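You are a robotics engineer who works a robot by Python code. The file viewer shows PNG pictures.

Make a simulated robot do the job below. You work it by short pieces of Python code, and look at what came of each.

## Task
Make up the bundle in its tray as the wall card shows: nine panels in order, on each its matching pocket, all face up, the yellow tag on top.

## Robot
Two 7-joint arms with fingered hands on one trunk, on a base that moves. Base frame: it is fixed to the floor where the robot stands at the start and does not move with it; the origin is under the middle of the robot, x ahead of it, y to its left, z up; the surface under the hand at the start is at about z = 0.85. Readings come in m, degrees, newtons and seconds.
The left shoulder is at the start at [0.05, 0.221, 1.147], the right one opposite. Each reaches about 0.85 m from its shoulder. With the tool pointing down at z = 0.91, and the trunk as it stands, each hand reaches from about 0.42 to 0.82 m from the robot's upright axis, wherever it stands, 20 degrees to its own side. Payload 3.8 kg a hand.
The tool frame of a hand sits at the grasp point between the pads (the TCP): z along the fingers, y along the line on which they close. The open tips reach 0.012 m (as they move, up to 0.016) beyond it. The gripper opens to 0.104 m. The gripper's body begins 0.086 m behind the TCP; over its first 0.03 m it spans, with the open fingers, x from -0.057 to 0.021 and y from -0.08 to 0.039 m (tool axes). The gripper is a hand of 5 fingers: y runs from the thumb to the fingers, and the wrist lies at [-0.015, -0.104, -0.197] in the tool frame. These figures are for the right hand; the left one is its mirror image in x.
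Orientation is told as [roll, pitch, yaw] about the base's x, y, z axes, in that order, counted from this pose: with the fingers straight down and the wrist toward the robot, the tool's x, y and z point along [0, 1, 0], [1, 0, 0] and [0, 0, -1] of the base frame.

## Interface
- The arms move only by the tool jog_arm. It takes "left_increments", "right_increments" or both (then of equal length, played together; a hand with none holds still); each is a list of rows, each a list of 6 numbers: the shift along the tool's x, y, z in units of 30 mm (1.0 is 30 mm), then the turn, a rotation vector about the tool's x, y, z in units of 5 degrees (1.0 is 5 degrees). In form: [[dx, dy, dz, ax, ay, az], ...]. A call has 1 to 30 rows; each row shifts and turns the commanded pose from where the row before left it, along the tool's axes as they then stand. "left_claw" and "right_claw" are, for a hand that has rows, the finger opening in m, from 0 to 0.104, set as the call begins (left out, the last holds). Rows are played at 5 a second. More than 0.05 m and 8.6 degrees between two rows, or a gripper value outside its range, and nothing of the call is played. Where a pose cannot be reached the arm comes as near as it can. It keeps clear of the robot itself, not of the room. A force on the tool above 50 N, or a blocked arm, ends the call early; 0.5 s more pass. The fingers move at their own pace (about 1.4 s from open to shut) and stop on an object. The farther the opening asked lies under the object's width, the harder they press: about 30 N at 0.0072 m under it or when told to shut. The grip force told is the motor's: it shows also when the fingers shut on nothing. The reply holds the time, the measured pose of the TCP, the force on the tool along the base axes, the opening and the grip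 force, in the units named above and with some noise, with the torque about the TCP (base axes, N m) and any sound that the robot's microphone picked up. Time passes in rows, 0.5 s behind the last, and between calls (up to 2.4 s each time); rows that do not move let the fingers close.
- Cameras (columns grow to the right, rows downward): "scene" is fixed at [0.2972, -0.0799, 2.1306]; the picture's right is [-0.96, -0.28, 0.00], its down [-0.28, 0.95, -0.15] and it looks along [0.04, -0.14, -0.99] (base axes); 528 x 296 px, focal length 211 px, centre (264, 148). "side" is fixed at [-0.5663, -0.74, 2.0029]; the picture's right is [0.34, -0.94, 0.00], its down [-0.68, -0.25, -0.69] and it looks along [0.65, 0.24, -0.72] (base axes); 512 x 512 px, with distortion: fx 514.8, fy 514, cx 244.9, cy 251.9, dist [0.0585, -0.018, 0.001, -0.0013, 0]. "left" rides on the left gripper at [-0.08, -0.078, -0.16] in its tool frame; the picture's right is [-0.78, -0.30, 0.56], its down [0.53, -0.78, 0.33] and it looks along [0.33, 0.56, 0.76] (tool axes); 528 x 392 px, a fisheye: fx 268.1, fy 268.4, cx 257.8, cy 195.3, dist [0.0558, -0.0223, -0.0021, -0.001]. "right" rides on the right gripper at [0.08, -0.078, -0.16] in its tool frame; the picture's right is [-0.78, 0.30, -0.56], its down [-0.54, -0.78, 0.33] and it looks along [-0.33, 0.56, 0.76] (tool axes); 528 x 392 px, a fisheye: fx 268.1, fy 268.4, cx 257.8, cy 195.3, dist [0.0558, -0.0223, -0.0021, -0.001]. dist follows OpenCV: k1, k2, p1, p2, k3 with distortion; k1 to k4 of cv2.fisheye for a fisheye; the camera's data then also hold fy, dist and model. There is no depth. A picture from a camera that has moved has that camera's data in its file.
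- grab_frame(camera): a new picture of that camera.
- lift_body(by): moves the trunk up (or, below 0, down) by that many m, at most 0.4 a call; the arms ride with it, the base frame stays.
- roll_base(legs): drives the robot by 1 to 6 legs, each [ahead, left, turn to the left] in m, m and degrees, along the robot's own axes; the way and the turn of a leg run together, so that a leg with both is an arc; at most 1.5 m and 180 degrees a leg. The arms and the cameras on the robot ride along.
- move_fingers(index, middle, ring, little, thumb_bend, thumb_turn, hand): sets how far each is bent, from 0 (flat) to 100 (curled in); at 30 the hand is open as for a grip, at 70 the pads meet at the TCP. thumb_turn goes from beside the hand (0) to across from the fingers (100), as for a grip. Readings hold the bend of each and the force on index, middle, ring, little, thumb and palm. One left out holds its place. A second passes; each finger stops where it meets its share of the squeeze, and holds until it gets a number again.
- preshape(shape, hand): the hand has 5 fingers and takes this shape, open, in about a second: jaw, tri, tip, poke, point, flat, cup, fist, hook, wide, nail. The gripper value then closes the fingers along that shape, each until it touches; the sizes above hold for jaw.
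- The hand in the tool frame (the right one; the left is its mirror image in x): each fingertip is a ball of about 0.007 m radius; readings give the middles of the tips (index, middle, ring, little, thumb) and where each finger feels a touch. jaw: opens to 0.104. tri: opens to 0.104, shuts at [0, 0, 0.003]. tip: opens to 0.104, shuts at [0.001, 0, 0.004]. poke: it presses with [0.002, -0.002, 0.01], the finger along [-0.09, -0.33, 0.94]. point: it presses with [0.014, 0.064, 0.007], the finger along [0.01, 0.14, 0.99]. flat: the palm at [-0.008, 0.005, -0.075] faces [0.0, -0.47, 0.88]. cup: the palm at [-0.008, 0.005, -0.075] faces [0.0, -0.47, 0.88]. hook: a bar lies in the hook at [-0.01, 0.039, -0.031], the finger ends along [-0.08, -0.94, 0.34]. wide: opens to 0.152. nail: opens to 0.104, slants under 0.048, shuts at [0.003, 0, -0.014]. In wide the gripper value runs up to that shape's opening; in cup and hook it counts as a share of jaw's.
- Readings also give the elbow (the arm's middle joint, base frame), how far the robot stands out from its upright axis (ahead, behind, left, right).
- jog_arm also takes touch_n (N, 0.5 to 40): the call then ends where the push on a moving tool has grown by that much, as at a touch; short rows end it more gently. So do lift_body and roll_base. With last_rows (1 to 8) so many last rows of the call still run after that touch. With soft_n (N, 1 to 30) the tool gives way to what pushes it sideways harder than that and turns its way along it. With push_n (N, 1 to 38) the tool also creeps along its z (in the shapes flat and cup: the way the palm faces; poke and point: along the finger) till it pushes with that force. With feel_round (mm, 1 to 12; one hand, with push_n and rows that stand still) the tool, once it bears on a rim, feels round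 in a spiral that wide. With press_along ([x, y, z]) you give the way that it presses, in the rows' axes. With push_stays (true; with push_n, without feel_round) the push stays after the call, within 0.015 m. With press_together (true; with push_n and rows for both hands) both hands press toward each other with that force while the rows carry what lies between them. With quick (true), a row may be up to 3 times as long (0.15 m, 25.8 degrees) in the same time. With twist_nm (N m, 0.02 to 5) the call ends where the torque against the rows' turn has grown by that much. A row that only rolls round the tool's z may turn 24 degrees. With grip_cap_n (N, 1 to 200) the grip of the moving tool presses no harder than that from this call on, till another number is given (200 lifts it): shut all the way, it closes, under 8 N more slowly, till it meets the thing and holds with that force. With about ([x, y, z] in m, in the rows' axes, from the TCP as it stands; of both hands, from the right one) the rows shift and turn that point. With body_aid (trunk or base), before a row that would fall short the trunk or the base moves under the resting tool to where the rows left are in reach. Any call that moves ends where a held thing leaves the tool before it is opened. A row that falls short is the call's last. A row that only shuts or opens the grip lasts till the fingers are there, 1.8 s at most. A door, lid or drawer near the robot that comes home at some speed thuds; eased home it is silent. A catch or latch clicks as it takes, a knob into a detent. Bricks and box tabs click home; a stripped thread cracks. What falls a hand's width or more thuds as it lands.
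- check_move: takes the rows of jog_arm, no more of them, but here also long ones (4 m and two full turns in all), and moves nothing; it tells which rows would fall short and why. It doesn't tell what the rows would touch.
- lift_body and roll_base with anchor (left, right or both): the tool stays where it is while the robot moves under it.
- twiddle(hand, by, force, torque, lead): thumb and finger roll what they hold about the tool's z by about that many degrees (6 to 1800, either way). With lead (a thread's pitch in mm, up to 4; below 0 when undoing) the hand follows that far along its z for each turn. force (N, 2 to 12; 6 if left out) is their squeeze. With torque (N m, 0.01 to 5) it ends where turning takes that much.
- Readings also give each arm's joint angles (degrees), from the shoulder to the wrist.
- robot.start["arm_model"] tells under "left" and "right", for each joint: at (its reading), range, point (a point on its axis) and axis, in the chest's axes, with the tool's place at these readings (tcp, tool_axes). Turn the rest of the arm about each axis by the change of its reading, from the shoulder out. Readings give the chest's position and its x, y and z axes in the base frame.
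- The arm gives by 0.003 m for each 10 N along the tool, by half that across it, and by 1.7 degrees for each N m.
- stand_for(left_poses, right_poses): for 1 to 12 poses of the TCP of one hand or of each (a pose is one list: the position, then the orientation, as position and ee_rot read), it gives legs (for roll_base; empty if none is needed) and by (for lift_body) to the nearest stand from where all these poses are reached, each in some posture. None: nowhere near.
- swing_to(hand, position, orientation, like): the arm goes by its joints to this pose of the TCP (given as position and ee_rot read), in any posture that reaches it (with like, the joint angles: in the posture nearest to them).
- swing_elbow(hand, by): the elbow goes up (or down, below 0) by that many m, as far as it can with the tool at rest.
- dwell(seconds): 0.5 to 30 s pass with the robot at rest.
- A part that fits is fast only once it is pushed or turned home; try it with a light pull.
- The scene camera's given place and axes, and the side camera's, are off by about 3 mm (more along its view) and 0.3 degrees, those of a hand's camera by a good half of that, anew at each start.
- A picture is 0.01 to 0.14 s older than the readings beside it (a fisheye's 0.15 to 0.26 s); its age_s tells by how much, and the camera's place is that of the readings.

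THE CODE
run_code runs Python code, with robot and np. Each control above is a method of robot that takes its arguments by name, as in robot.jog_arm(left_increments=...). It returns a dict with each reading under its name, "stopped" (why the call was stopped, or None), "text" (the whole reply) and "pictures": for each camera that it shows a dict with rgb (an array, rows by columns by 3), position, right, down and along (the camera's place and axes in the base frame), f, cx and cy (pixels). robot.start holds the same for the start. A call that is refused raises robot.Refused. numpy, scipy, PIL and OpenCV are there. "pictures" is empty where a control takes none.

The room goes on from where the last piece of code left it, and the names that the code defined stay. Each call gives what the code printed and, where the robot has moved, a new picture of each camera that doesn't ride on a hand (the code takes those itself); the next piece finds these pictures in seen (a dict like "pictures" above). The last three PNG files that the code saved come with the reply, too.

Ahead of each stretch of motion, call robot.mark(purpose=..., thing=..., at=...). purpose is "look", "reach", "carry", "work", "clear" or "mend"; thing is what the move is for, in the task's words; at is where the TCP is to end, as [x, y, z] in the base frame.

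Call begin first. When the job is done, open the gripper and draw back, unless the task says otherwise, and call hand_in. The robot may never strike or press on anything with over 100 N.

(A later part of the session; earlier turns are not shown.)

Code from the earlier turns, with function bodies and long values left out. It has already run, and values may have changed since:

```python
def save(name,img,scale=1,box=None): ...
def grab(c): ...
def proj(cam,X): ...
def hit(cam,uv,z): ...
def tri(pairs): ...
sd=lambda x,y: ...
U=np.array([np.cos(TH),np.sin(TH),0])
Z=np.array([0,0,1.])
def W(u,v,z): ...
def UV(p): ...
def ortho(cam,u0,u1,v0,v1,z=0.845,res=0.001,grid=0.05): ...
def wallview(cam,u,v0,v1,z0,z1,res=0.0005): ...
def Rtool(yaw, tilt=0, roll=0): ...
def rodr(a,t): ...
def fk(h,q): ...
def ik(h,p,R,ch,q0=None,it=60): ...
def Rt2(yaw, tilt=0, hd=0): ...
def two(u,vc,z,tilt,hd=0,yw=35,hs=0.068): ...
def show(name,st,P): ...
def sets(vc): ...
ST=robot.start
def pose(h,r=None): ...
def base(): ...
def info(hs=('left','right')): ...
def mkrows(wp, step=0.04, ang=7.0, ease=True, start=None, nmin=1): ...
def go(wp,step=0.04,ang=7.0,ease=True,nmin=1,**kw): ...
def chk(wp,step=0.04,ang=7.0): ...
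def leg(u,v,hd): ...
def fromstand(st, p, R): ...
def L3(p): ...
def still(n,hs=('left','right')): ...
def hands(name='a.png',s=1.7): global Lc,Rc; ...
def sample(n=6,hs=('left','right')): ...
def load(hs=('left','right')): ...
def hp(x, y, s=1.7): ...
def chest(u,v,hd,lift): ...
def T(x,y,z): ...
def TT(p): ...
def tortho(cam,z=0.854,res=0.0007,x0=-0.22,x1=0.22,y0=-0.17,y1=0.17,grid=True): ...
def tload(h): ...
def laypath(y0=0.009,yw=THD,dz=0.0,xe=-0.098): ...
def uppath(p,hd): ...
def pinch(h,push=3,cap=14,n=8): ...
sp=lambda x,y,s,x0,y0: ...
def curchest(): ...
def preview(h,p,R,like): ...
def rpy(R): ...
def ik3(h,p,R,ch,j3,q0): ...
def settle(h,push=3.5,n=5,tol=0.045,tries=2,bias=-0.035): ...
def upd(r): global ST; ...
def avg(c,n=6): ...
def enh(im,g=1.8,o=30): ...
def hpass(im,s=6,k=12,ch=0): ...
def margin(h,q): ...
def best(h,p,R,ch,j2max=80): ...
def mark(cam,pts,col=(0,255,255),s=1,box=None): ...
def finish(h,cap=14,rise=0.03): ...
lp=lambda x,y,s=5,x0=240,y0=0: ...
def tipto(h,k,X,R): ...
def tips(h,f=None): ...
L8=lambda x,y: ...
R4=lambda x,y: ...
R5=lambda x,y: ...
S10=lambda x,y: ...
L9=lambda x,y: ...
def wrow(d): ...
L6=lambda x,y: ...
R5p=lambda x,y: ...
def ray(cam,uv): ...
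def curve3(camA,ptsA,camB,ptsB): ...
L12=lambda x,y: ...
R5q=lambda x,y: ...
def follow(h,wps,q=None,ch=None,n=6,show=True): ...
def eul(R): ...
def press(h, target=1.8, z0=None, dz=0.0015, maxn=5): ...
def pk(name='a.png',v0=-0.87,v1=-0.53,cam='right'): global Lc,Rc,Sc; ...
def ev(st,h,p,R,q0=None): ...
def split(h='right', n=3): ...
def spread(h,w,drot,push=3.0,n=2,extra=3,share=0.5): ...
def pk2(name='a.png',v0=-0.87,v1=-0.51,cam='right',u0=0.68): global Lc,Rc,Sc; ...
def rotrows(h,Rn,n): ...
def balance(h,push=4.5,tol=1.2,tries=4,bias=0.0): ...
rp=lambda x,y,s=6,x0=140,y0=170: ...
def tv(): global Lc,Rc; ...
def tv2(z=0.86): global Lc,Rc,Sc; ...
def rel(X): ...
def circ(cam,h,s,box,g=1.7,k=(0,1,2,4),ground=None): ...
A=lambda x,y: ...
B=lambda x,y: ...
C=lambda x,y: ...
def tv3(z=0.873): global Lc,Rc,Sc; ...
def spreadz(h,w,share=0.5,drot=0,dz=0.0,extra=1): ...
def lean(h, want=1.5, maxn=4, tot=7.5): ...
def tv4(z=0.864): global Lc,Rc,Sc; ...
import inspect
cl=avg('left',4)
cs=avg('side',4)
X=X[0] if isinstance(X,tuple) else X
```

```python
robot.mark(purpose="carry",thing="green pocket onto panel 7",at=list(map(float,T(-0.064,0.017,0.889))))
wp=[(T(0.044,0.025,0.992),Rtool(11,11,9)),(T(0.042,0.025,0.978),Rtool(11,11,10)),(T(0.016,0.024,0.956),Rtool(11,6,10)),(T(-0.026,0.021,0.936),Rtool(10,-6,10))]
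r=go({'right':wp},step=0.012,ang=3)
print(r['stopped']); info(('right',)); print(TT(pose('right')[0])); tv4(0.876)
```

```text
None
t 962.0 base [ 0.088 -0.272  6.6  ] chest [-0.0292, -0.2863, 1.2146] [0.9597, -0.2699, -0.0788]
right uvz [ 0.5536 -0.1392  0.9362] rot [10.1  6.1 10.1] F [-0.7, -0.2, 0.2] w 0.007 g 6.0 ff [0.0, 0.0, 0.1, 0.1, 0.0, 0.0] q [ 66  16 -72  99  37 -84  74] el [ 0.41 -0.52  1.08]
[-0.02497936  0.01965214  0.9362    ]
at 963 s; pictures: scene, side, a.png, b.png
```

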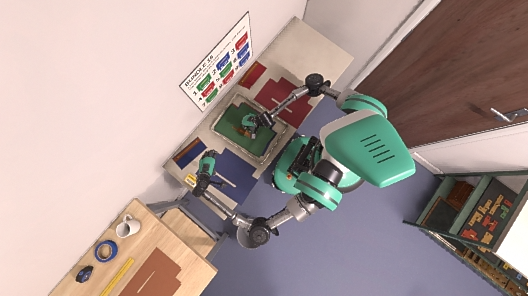

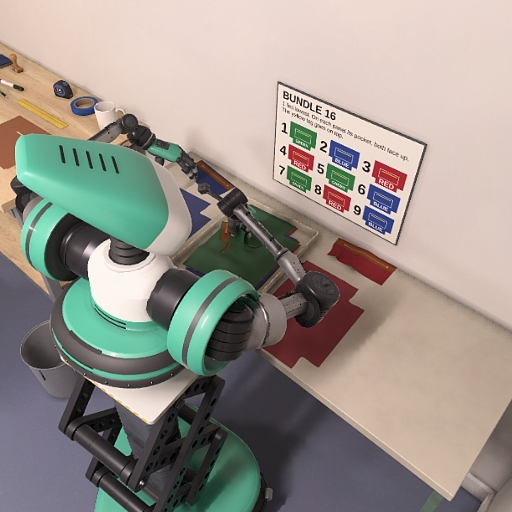

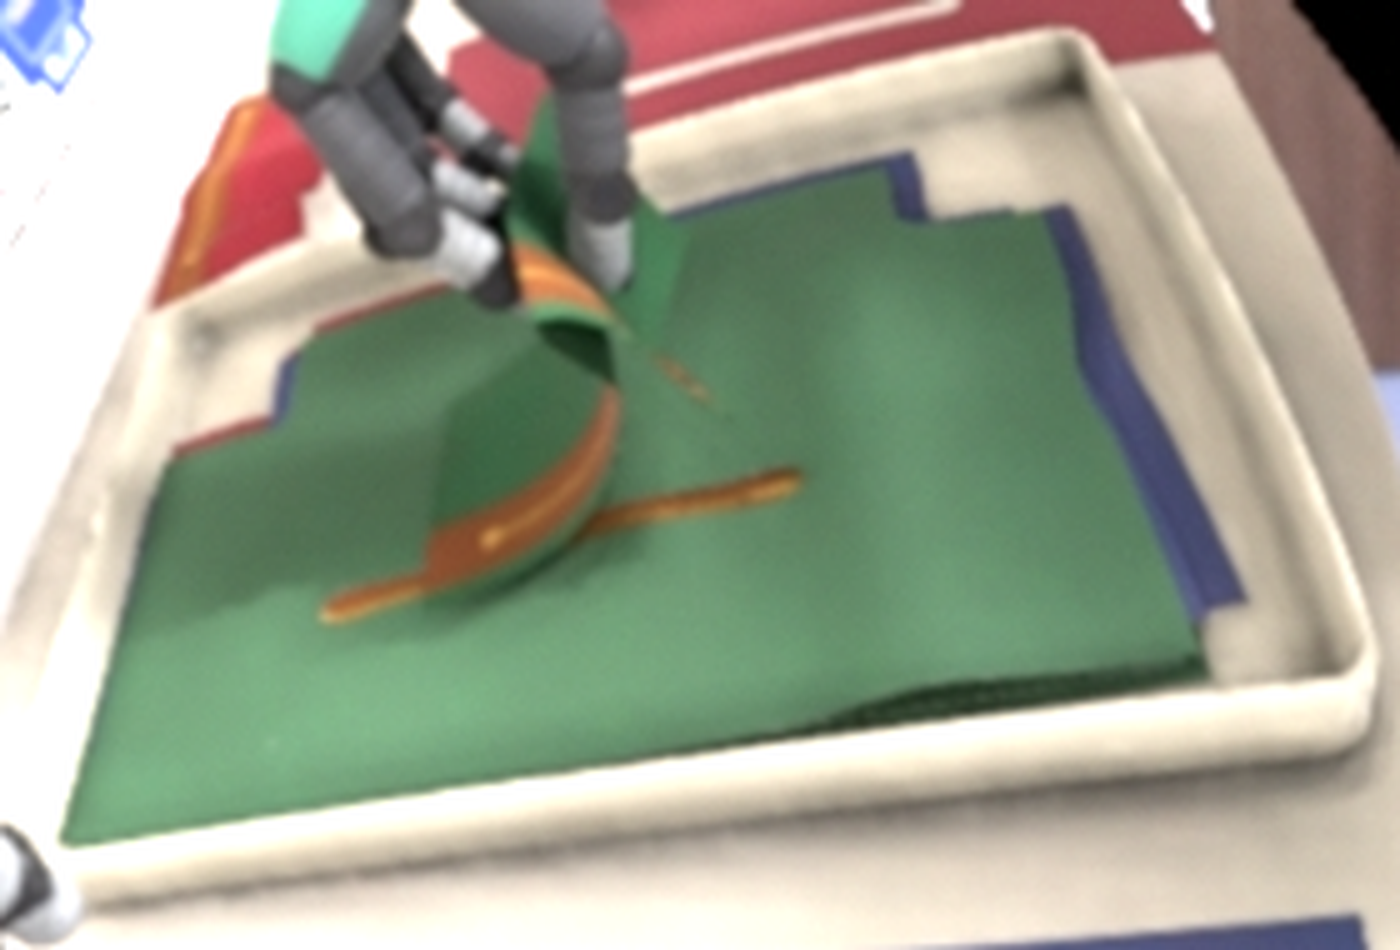

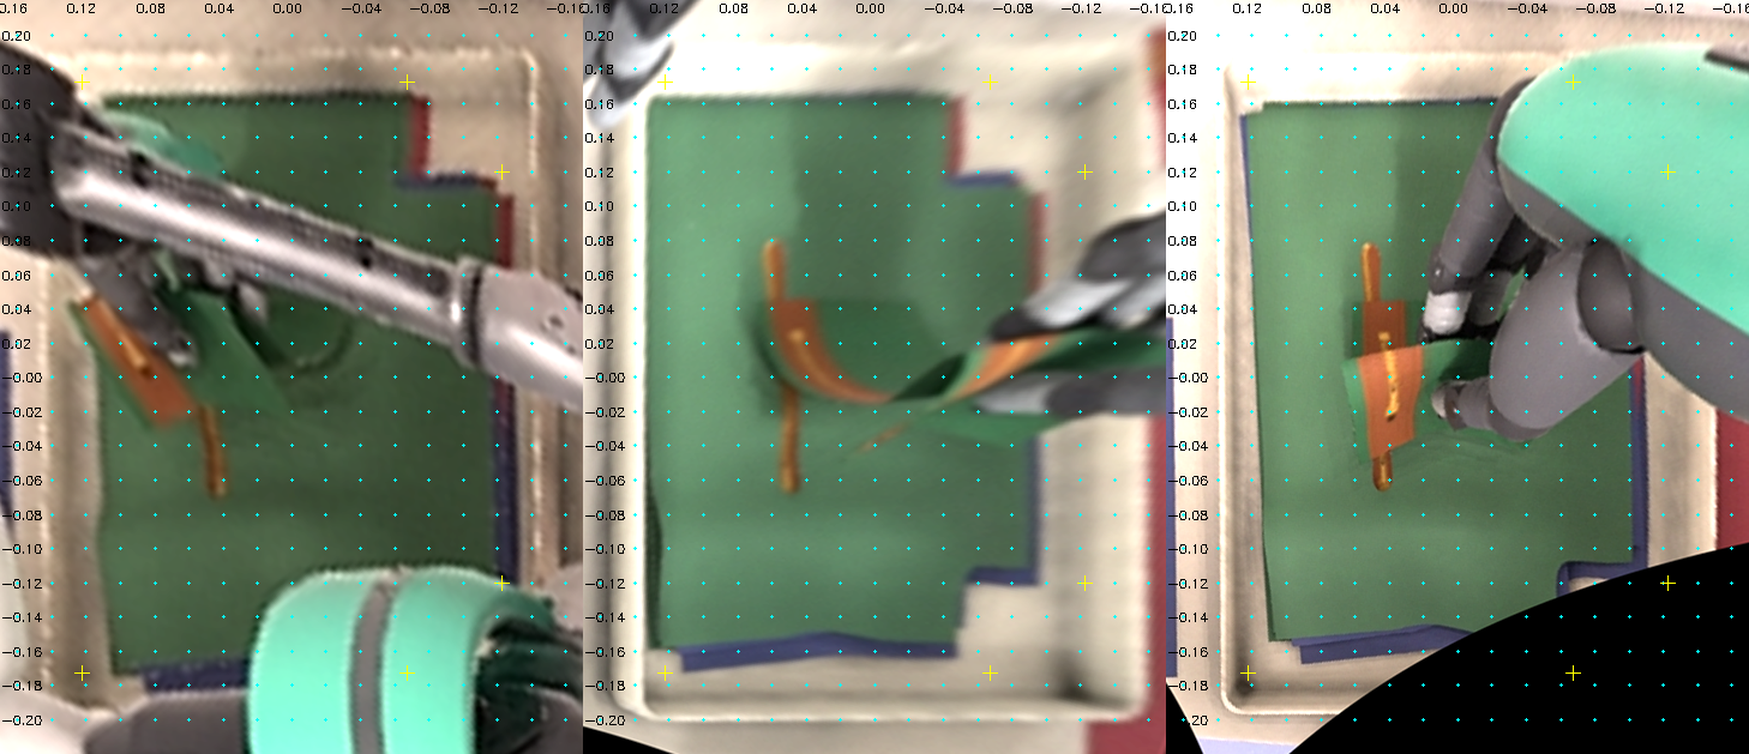

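```python
wp=[(T(-0.063,0.024,0.924),Rtool(9,-17,10)),(T(-0.066,0.023,0.907),Rtool(8.5,-14,10.5)),(T(-0.066,0.023,0.896),Rtool(8,-4,10.5)),(T(-0.065,0.023,0.891),Rtool(8,2,10.5))]
r=go({'right':wp},step=0.01,ang=3)
print(r['stopped']); info(('right',)); print(TT(pose('right')[0])); tv4(0.876)
```

```text
None
t 968.0 base [ 0.088 -0.272  6.6  ] chest [-0.0289, -0.2865, 1.2139] [0.9597, -0.2699, -0.0783]
right uvz [ 0.5139 -0.1381  0.8911] rot [10.4 -1.9  8.2] F [-0.1, 0.0, 0.1] w 0.007 g 6.2 ff [0.0, 0.1, 0.0, 0.1, 0.0, 0.1] q [ 60  19 -80 108  20 -83  86] el [ 0.39 -0.53  1.05]
[-0.06457299  0.02371593  0.8911    ]
at 969 s; pictures: scene, side, a.png, b.png
```

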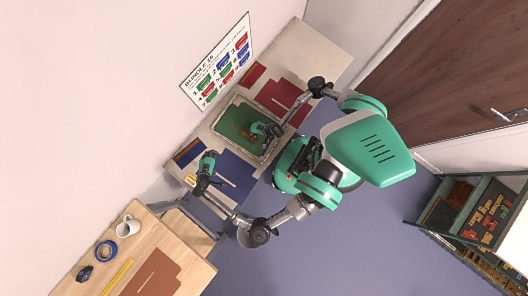

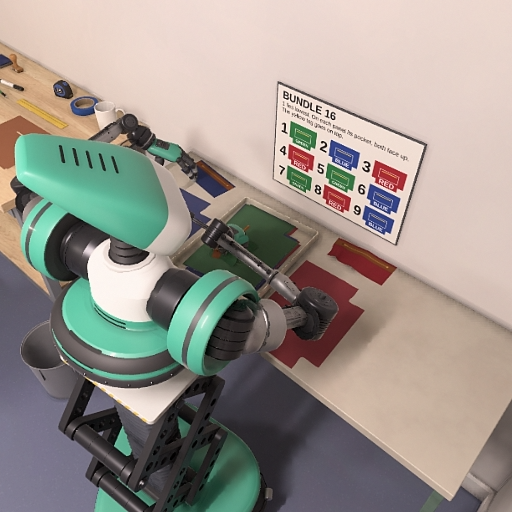

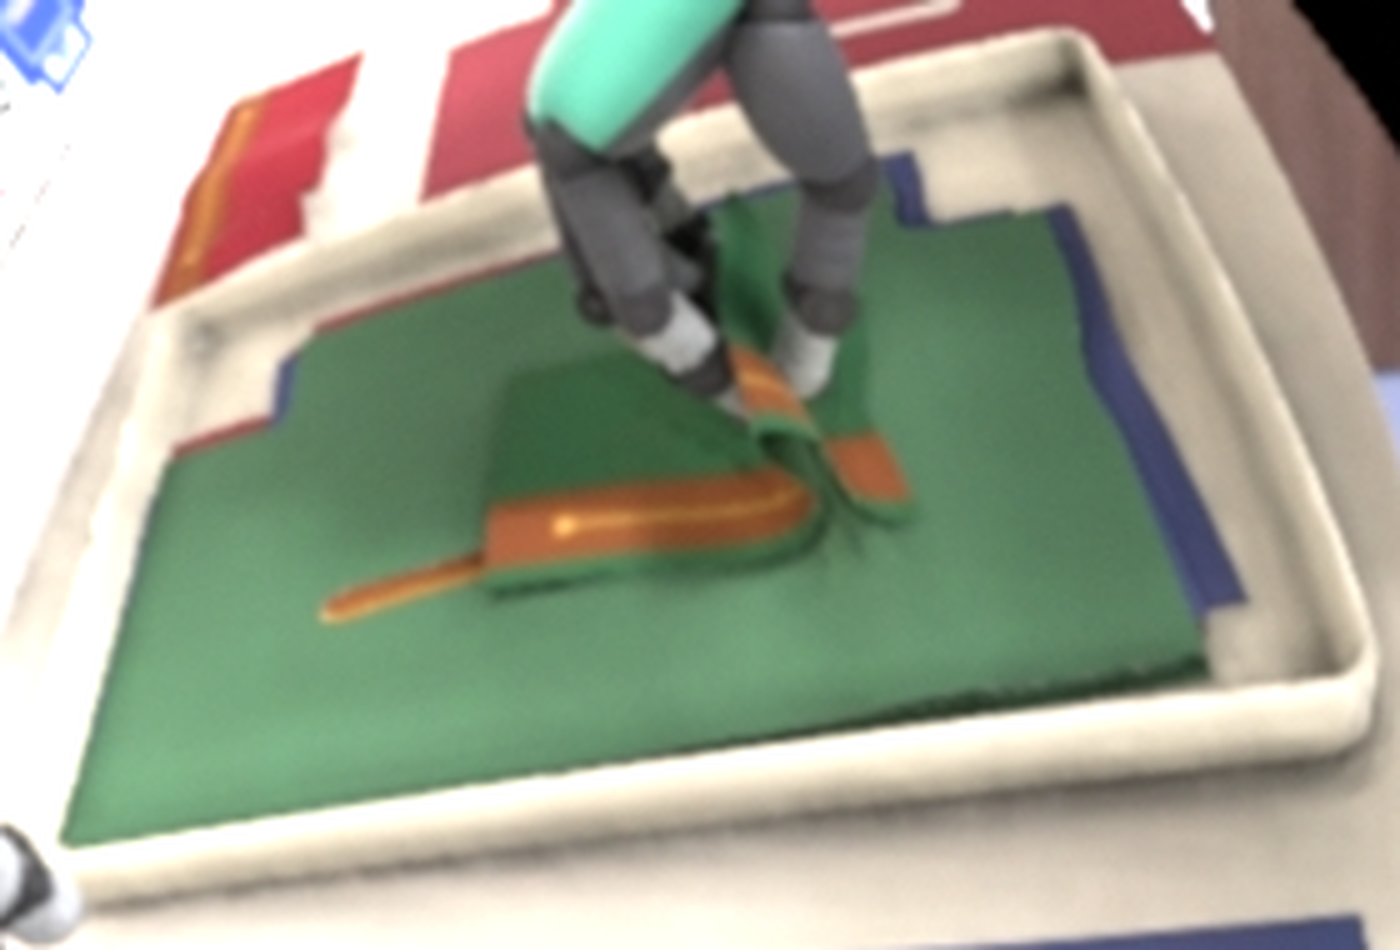

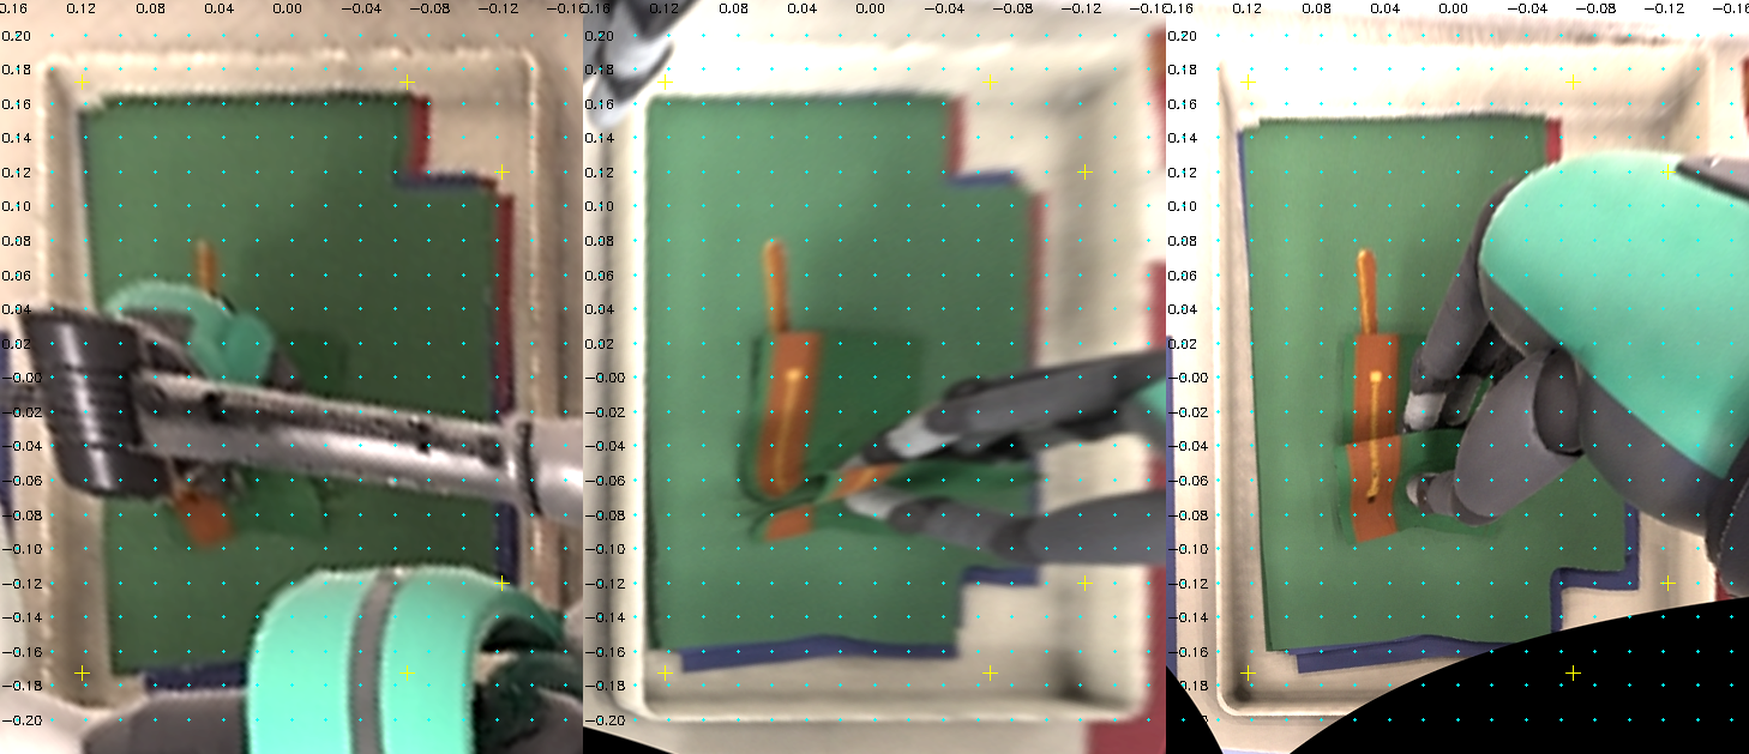

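```python
press('right',3.0,z0=0.880)
split('right'); info(('right',)); print(TT(pose('right')[0]))
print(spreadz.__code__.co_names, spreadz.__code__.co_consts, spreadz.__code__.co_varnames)
```

```text
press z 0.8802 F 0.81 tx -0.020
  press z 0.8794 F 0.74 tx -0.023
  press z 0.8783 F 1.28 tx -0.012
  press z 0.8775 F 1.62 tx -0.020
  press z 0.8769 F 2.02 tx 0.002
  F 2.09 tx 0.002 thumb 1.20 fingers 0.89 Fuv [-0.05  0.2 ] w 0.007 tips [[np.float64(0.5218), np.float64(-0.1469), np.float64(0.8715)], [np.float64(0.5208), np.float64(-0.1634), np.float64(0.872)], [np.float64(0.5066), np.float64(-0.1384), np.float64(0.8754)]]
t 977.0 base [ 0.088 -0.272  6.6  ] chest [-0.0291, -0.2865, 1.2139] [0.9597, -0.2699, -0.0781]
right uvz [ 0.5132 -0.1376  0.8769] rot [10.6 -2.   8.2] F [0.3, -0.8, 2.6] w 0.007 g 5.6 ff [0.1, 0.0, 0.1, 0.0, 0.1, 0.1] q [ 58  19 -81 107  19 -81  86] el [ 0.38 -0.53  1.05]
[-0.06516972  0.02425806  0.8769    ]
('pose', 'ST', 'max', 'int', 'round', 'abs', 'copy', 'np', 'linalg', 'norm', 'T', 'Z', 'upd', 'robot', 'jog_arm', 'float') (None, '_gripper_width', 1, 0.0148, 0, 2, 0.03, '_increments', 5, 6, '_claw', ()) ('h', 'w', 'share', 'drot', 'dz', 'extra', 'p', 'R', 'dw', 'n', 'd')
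at 977 s; pictures: scene, side
```

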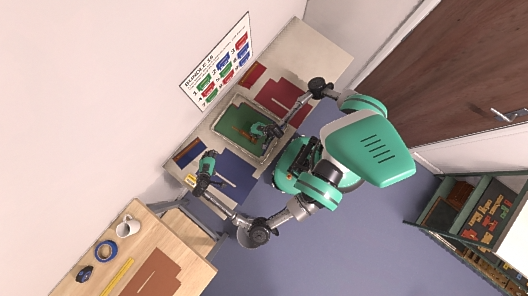

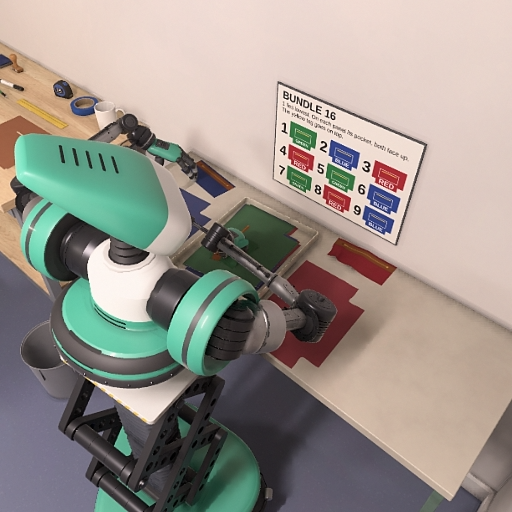

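```python
robot.mark(purpose="work",thing="spread green pocket flat",at=list(map(float,T(-0.02,0.026,0.877))))
spreadz('right',0.05,share=0.5)
split('right'); print(TT(pose('right')[0])); tv4(0.876)
```

```text
F 0.73 tx -0.017 thumb 0.17 fingers 0.56 Fuv [-0.31 -0.15] w 0.0485 tips [[np.float64(0.5733), np.float64(-0.1382), np.float64(0.8706)], [np.float64(0.5694), np.float64(-0.1567), np.float64(0.8718)], [np.float64(0.5068), np.float64(-0.1374), np.float64(0.8726)]]
[-0.04384506  0.02561411  0.876     ]
at 979 s; pictures: scene, side, a.png, b.png
```

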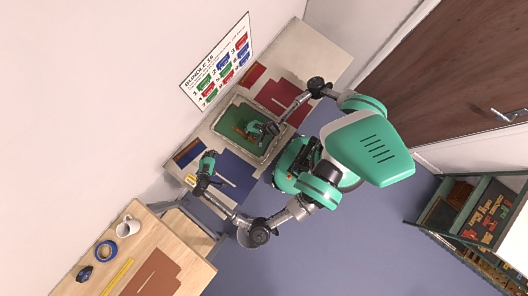

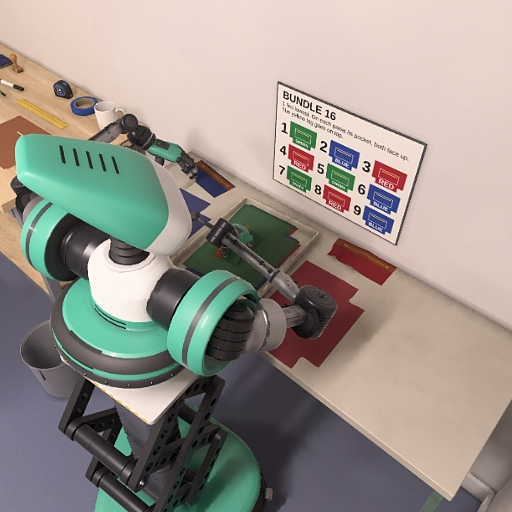

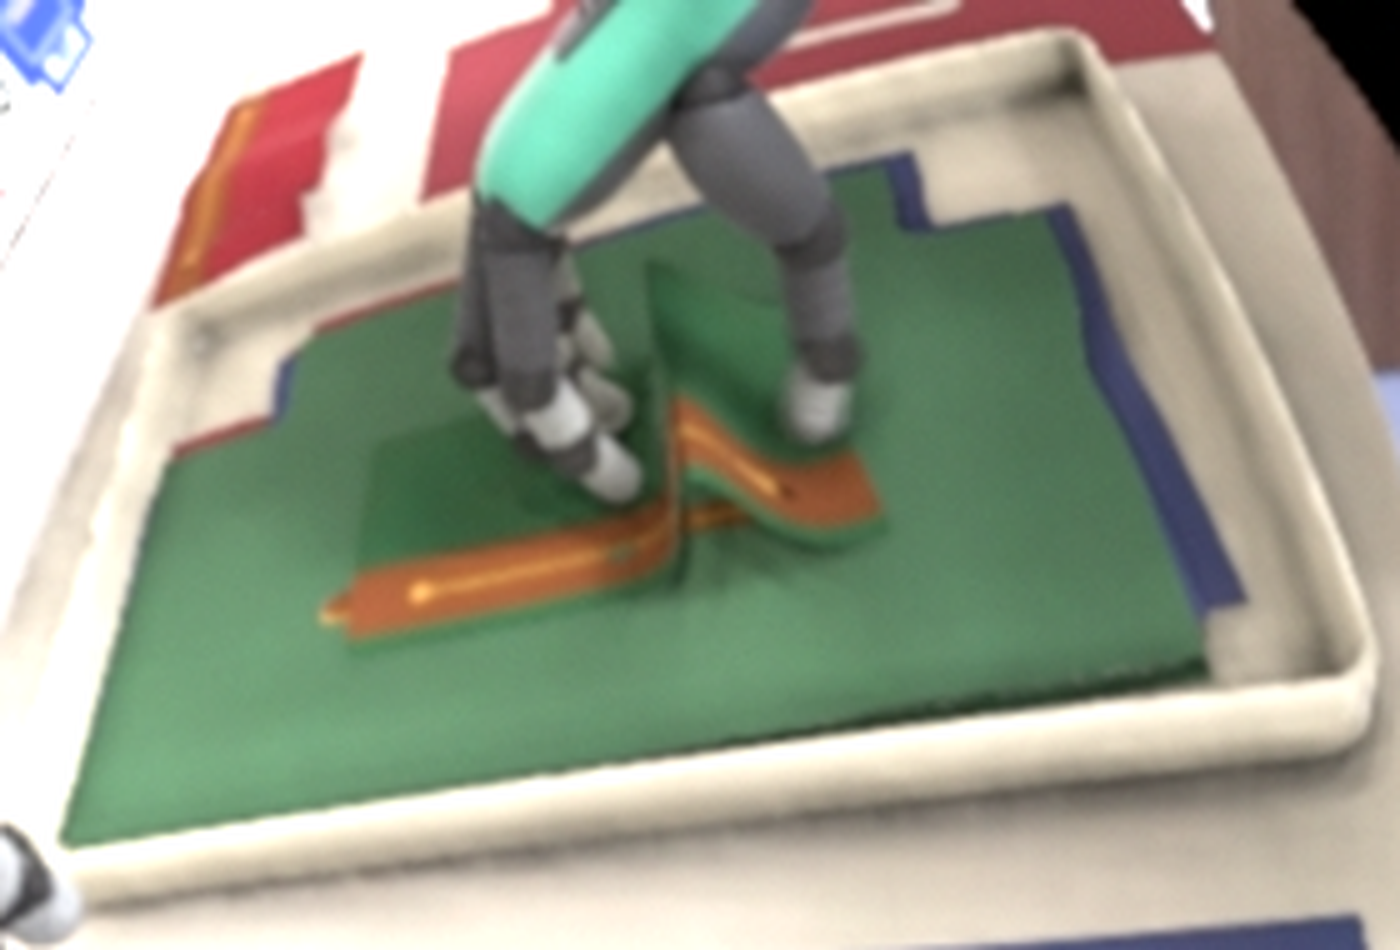

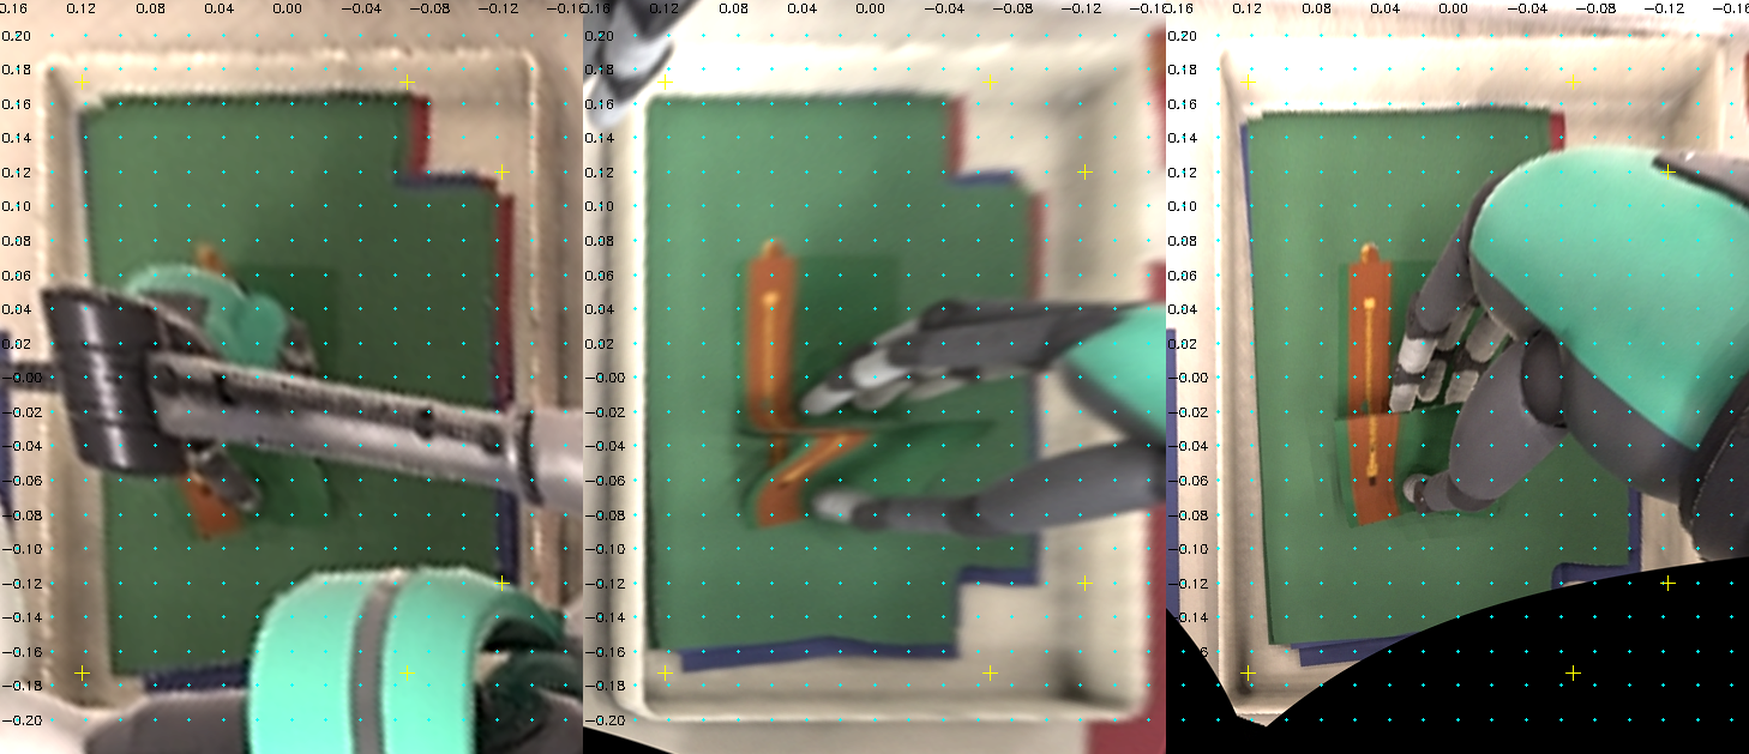

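```python
p,R=pose('right')
go({'right':[(p-0.0035*Z,Rtool(8.2,3.0,10.5))]})
th,fi=split('right')
```

```text
F 4.40 tx 0.011 thumb 2.68 fingers 1.72 Fuv [1.39 0.03] w 0.0364 tips [[np.float64(0.5671), np.float64(-0.1393), np.float64(0.8711)], [np.float64(0.5603), np.float64(-0.1574), np.float64(0.8715)], [np.float64(0.5109), np.float64(-0.1364), np.float64(0.8705)]]
at 982 s; pictures: scene, side
```

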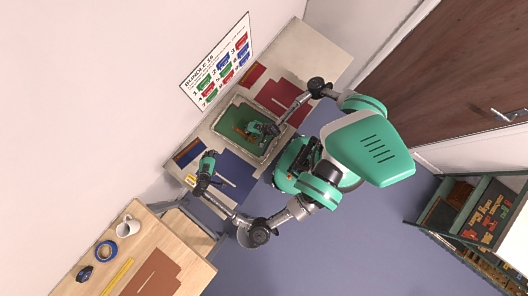

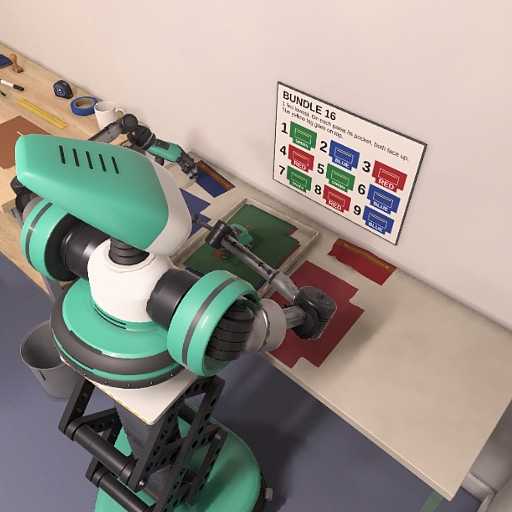

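```python
def spread2(h,w,fwd,dz=0.0,cap=40,extra=1,lat=0.0):
    p,R=pose(h); dw=w-ST[h+'_gripper_width']; n=max(1,int(round(abs(dw)/0.0148)))
    d=R[:,1].copy(); d[2]=0; d/=np.linalg.norm(d)
    l=np.cross(Z,d)
    s=R.T@(d*fwd+Z*dz+l*lat)/n/0.03
    return upd(robot.jog_arm(**{h+'_increments':[[*map(float,s),0,0,0]]*n+[[0]*6]*extra,h+'_claw':w,'grip_cap_n':cap}))
r=spread2('right',0.104,0.026,dz=0.0)
print(r['stopped']); split('right'); print(TT(pose('right')[0])); tv4(0.876)
```

```text
None
  F 2.10 tx 0.073 thumb 1.66 fingers 0.44 Fuv [-1.12  1.16] w 0.0992 tips [[np.float64(0.6216), np.float64(-0.1318), np.float64(0.8717)], [np.float64(0.623), np.float64(-0.1506), np.float64(0.8724)], [np.float64(0.4998), np.float64(-0.1403), np.float64(0.8703)]]
[-0.01872578  0.02694136  0.8745    ]
at 986 s; pictures: scene, side, a.png, b.png
```

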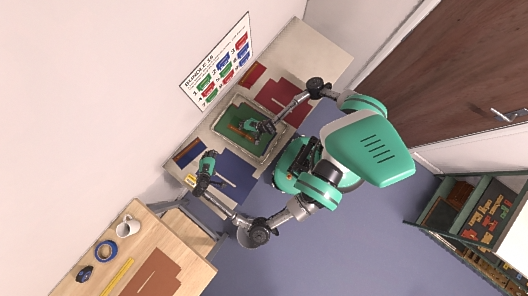

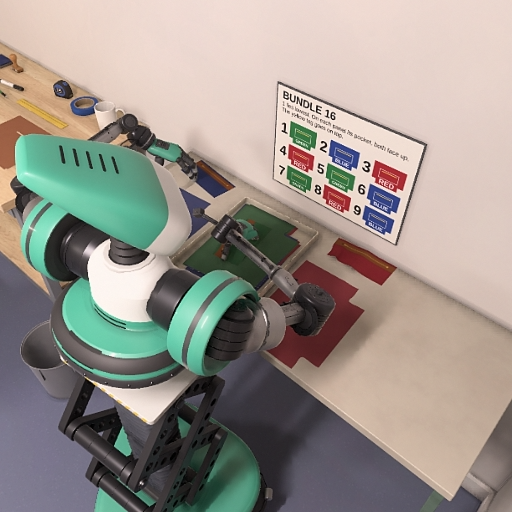

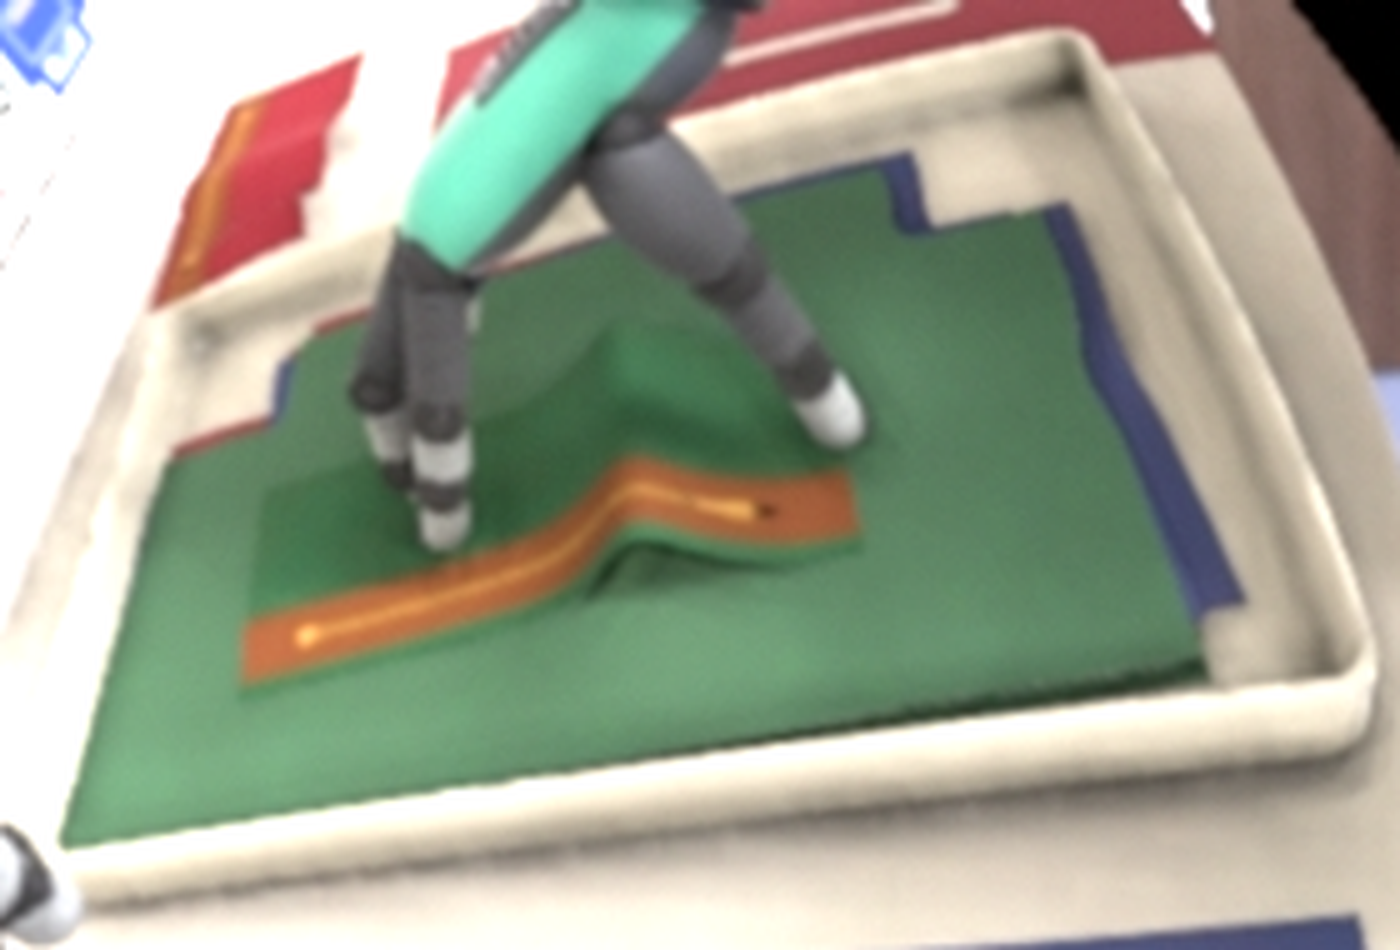

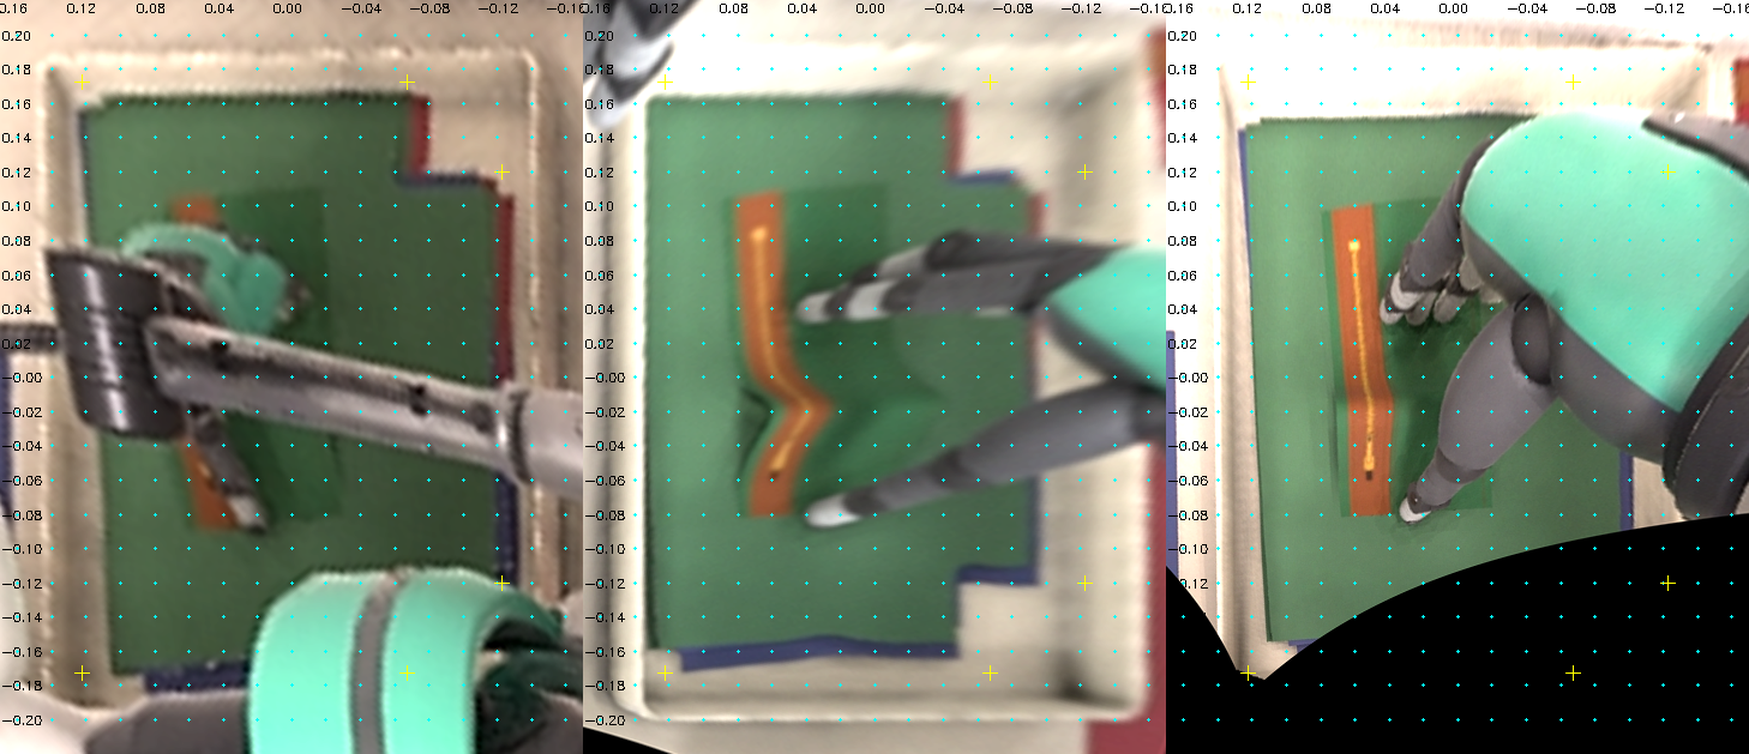

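```python
Sc=avg('side',4); Cc=avg('scene',6)
save('a.png',np.hstack([ortho(Sc,0.28,0.86,-0.66,-0.26,z=0.853,res=0.0007),ortho(Cc,0.28,0.86,-0.66,-0.26,z=0.853,res=0.0007)]))
p,R=pose('right')
pp=W(0.422,-0.432,0.862)
for yaw in (3,):
    wp=[(p+0.04*Z,R),(W(0.50,-0.30,0.95),Rtool(5,2,4)),(pp+0.05*Z,Rtool(yaw,1,0)),(pp,Rtool(yaw,1,0))]
    chk({'right':wp})
```

```text
right hand would fall short: row 9, 10, 11 (row 9: joint 4 at its end (1 is at the shoulder); short by 0.023 m and 1.0 degrees; the last pose is in reach with the trunk moved by 0.05 m; with body_aid the robot looks for a place from which the rows are in reach)
right fingertips at the last pose, as now bent (base frame): [[0.286, -0.573, 0.859], [0.281, -0.589, 0.858], [0.276, -0.606, 0.862], [0.266, -0.618, 0.88], [0.175, -0.541, 0.859]]
at 991 s; pictures: scene, side, a.png
```

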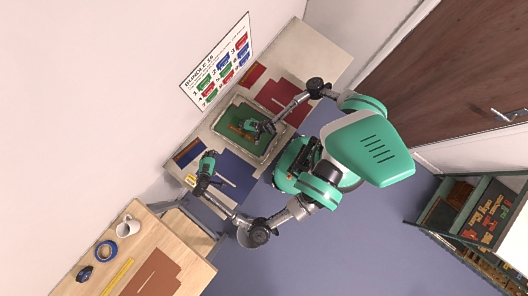

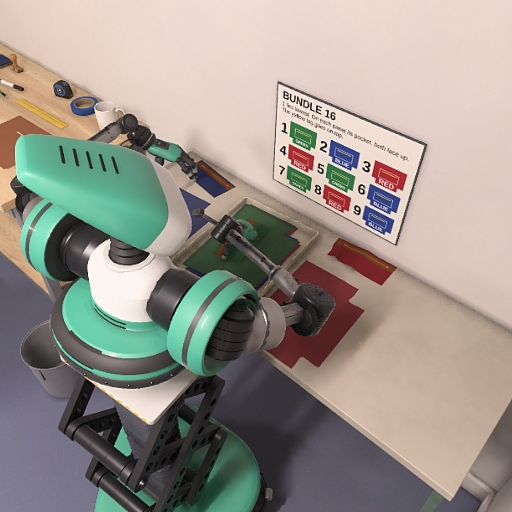

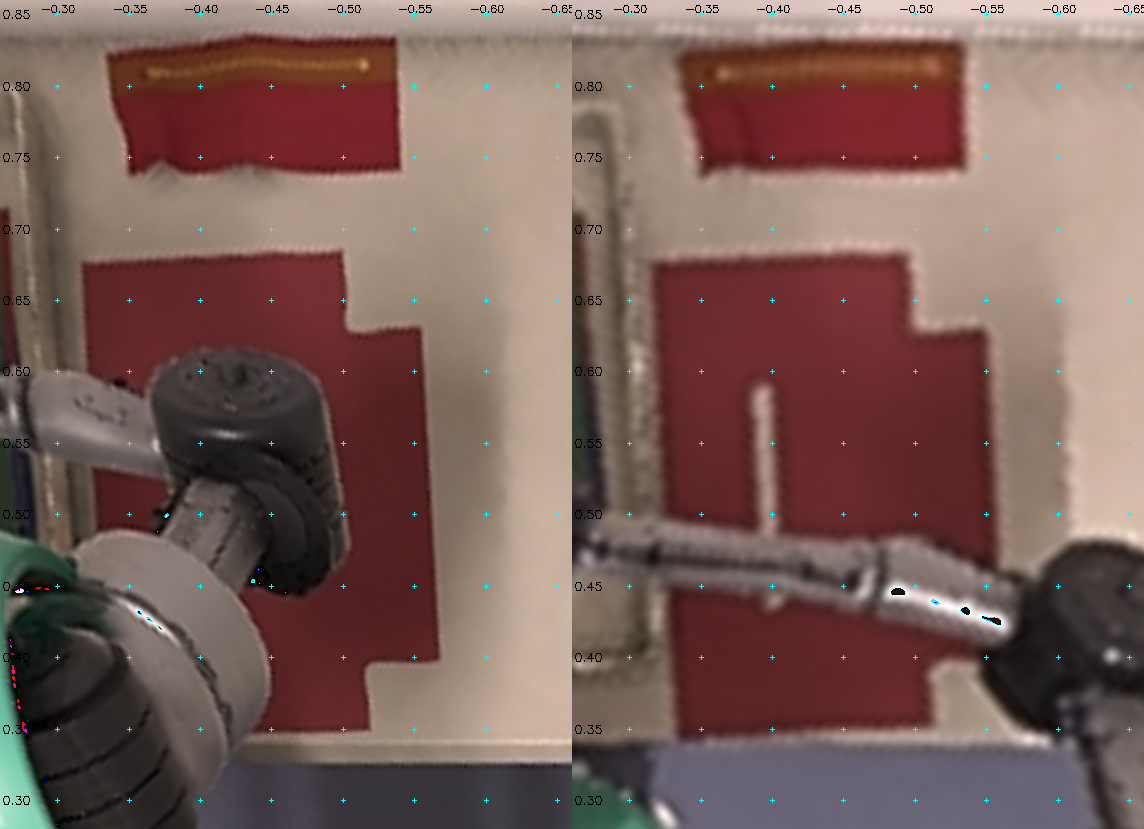

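```python
robot.mark(purpose="clear",thing="green pocket",at=list(map(float,pose('right')[0]+0.055*Z)))
r=upd(robot.lift_body(by=0.055)); print(r['stopped']); info()
pp=W(0.424,-0.431,0.862)
p,R=pose('right')
wp=[(W(0.50,-0.27,0.945),Rtool(5,2,4)),(pp+0.045*Z+0.005*U,Rtool(2.9,0.5,0)),(pp+0.008*Z,Rtool(2.9,0.0,0))]
chk({'right':wp})
```

```text
None
t 992.3 base [ 0.088 -0.272  6.6  ] chest [-0.0397, -0.283, 1.2692] [0.962, -0.2706, -0.0369]
left uvz [0.569  0.1283 1.0409] rot [ -0.1  -8.3 -53.5] F [0.5, 0.7, -1.0] w 0.0967 g 0.1 ff [0.0, 0.1, 0.1, 0.1, 0.0, 0.0] q [ 39  53 -17  79  94 -82 -56] el [0.19 0.19 1.14]
right uvz [ 0.5592 -0.1306  0.9256] rot [10.1 -3.2  8.2] F [-0.7, -0.9, -0.4] w 0.1042 g 0.0 ff [0.0, 0.0, 0.0, 0.0, 0.0, 0.1] q [ 34   5 -53  95   2 -78  58] el [ 0.31 -0.48  1.03]
every row is in reach
right fingertips at the last pose, as now bent (base frame): [[0.288, -0.574, 0.869], [0.282, -0.59, 0.868], [0.278, -0.606, 0.872], [0.269, -0.619, 0.89], [0.174, -0.54, 0.871]]
at 993 s; pictures: scene, side
```

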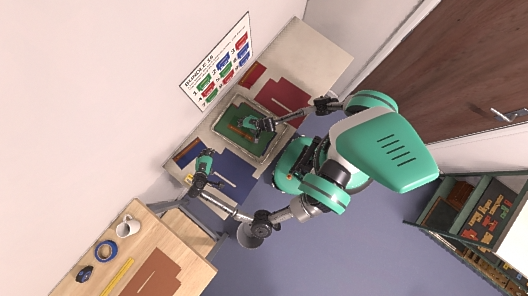

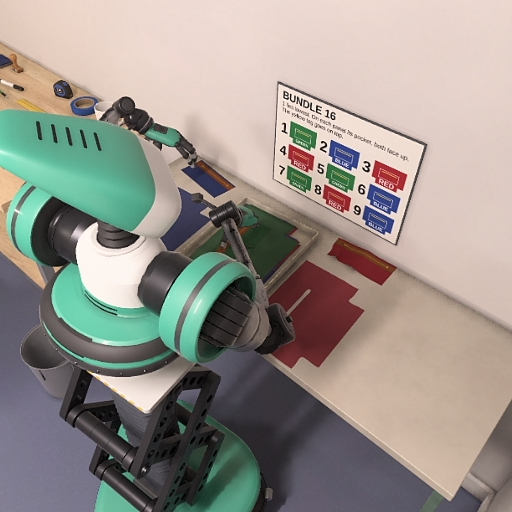

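```python
up=uppath(pp,2.9)
for q,Rq in up: print(UV(q).round(3), np.round(Rq[:,2],2))
wp_all=wp+[(pp,Rtool(2.9,0,0))]+up+[(T(0.125,0.01,1.18),Rtool(12,20,0))]
chk({'right':wp_all},step=0.049,ang=8.4)
```

```text
[ 0.486 -0.428  1.   ] [ 0.16 -0.06 -0.98]
[ 0.561 -0.424  1.09 ] [ 0.28 -0.1  -0.96]
[ 0.619 -0.421  1.17 ] [ 0.32 -0.11 -0.94]
right hand would fall short: row 11, 12 (row 11: joint 4 at its end (1 is at the shoulder); short by 0.021 m and 1.0 degrees; another posture of the arm reaches the last pose; with body_aid the robot looks for a place from which the rows are in reach)
right fingertips at the last pose, as now bent (base frame): [[0.658, -0.399, 1.198], [0.655, -0.416, 1.197], [0.652, -0.432, 1.201], [0.639, -0.445, 1.217], [0.547, -0.385, 1.159]]
at 995 s; pictures: scene, side
```

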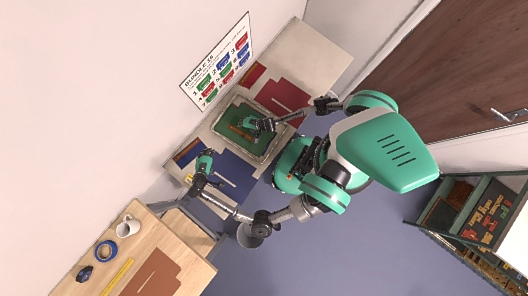

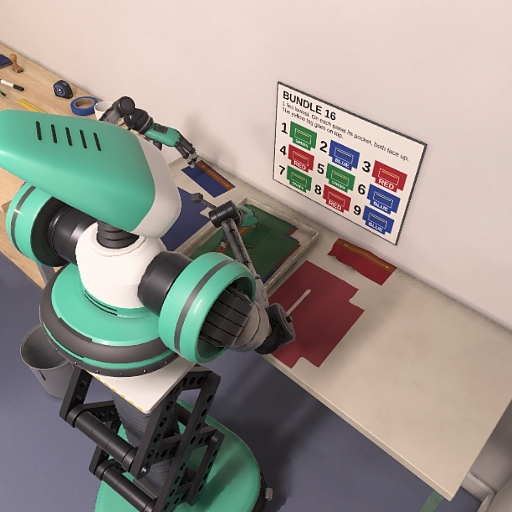

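```python
up=[(W(0.445,-0.43,0.915),Rtool(2.9,0,0)),(W(0.515,-0.425,1.0),Rtool(3,4,0)),(W(0.585,-0.42,1.09),Rtool(4,13,0)),(W(0.63,-0.40,1.17),Rtool(5,19,0))]
wp_all=wp+[(pp,Rtool(2.9,0,0))]+up+[(T(0.125,0.01,1.18),Rtool(12,20,0))]
_=chk({'right':wp_all},step=0.049,ang=8.4)
```

```text
every row is in reach
right fingertips at the last pose, as now bent (base frame): [[0.658, -0.399, 1.199], [0.655, -0.415, 1.198], [0.652, -0.432, 1.202], [0.639, -0.445, 1.217], [0.547, -0.385, 1.16]]
at 997 s; pictures: scene, side
```

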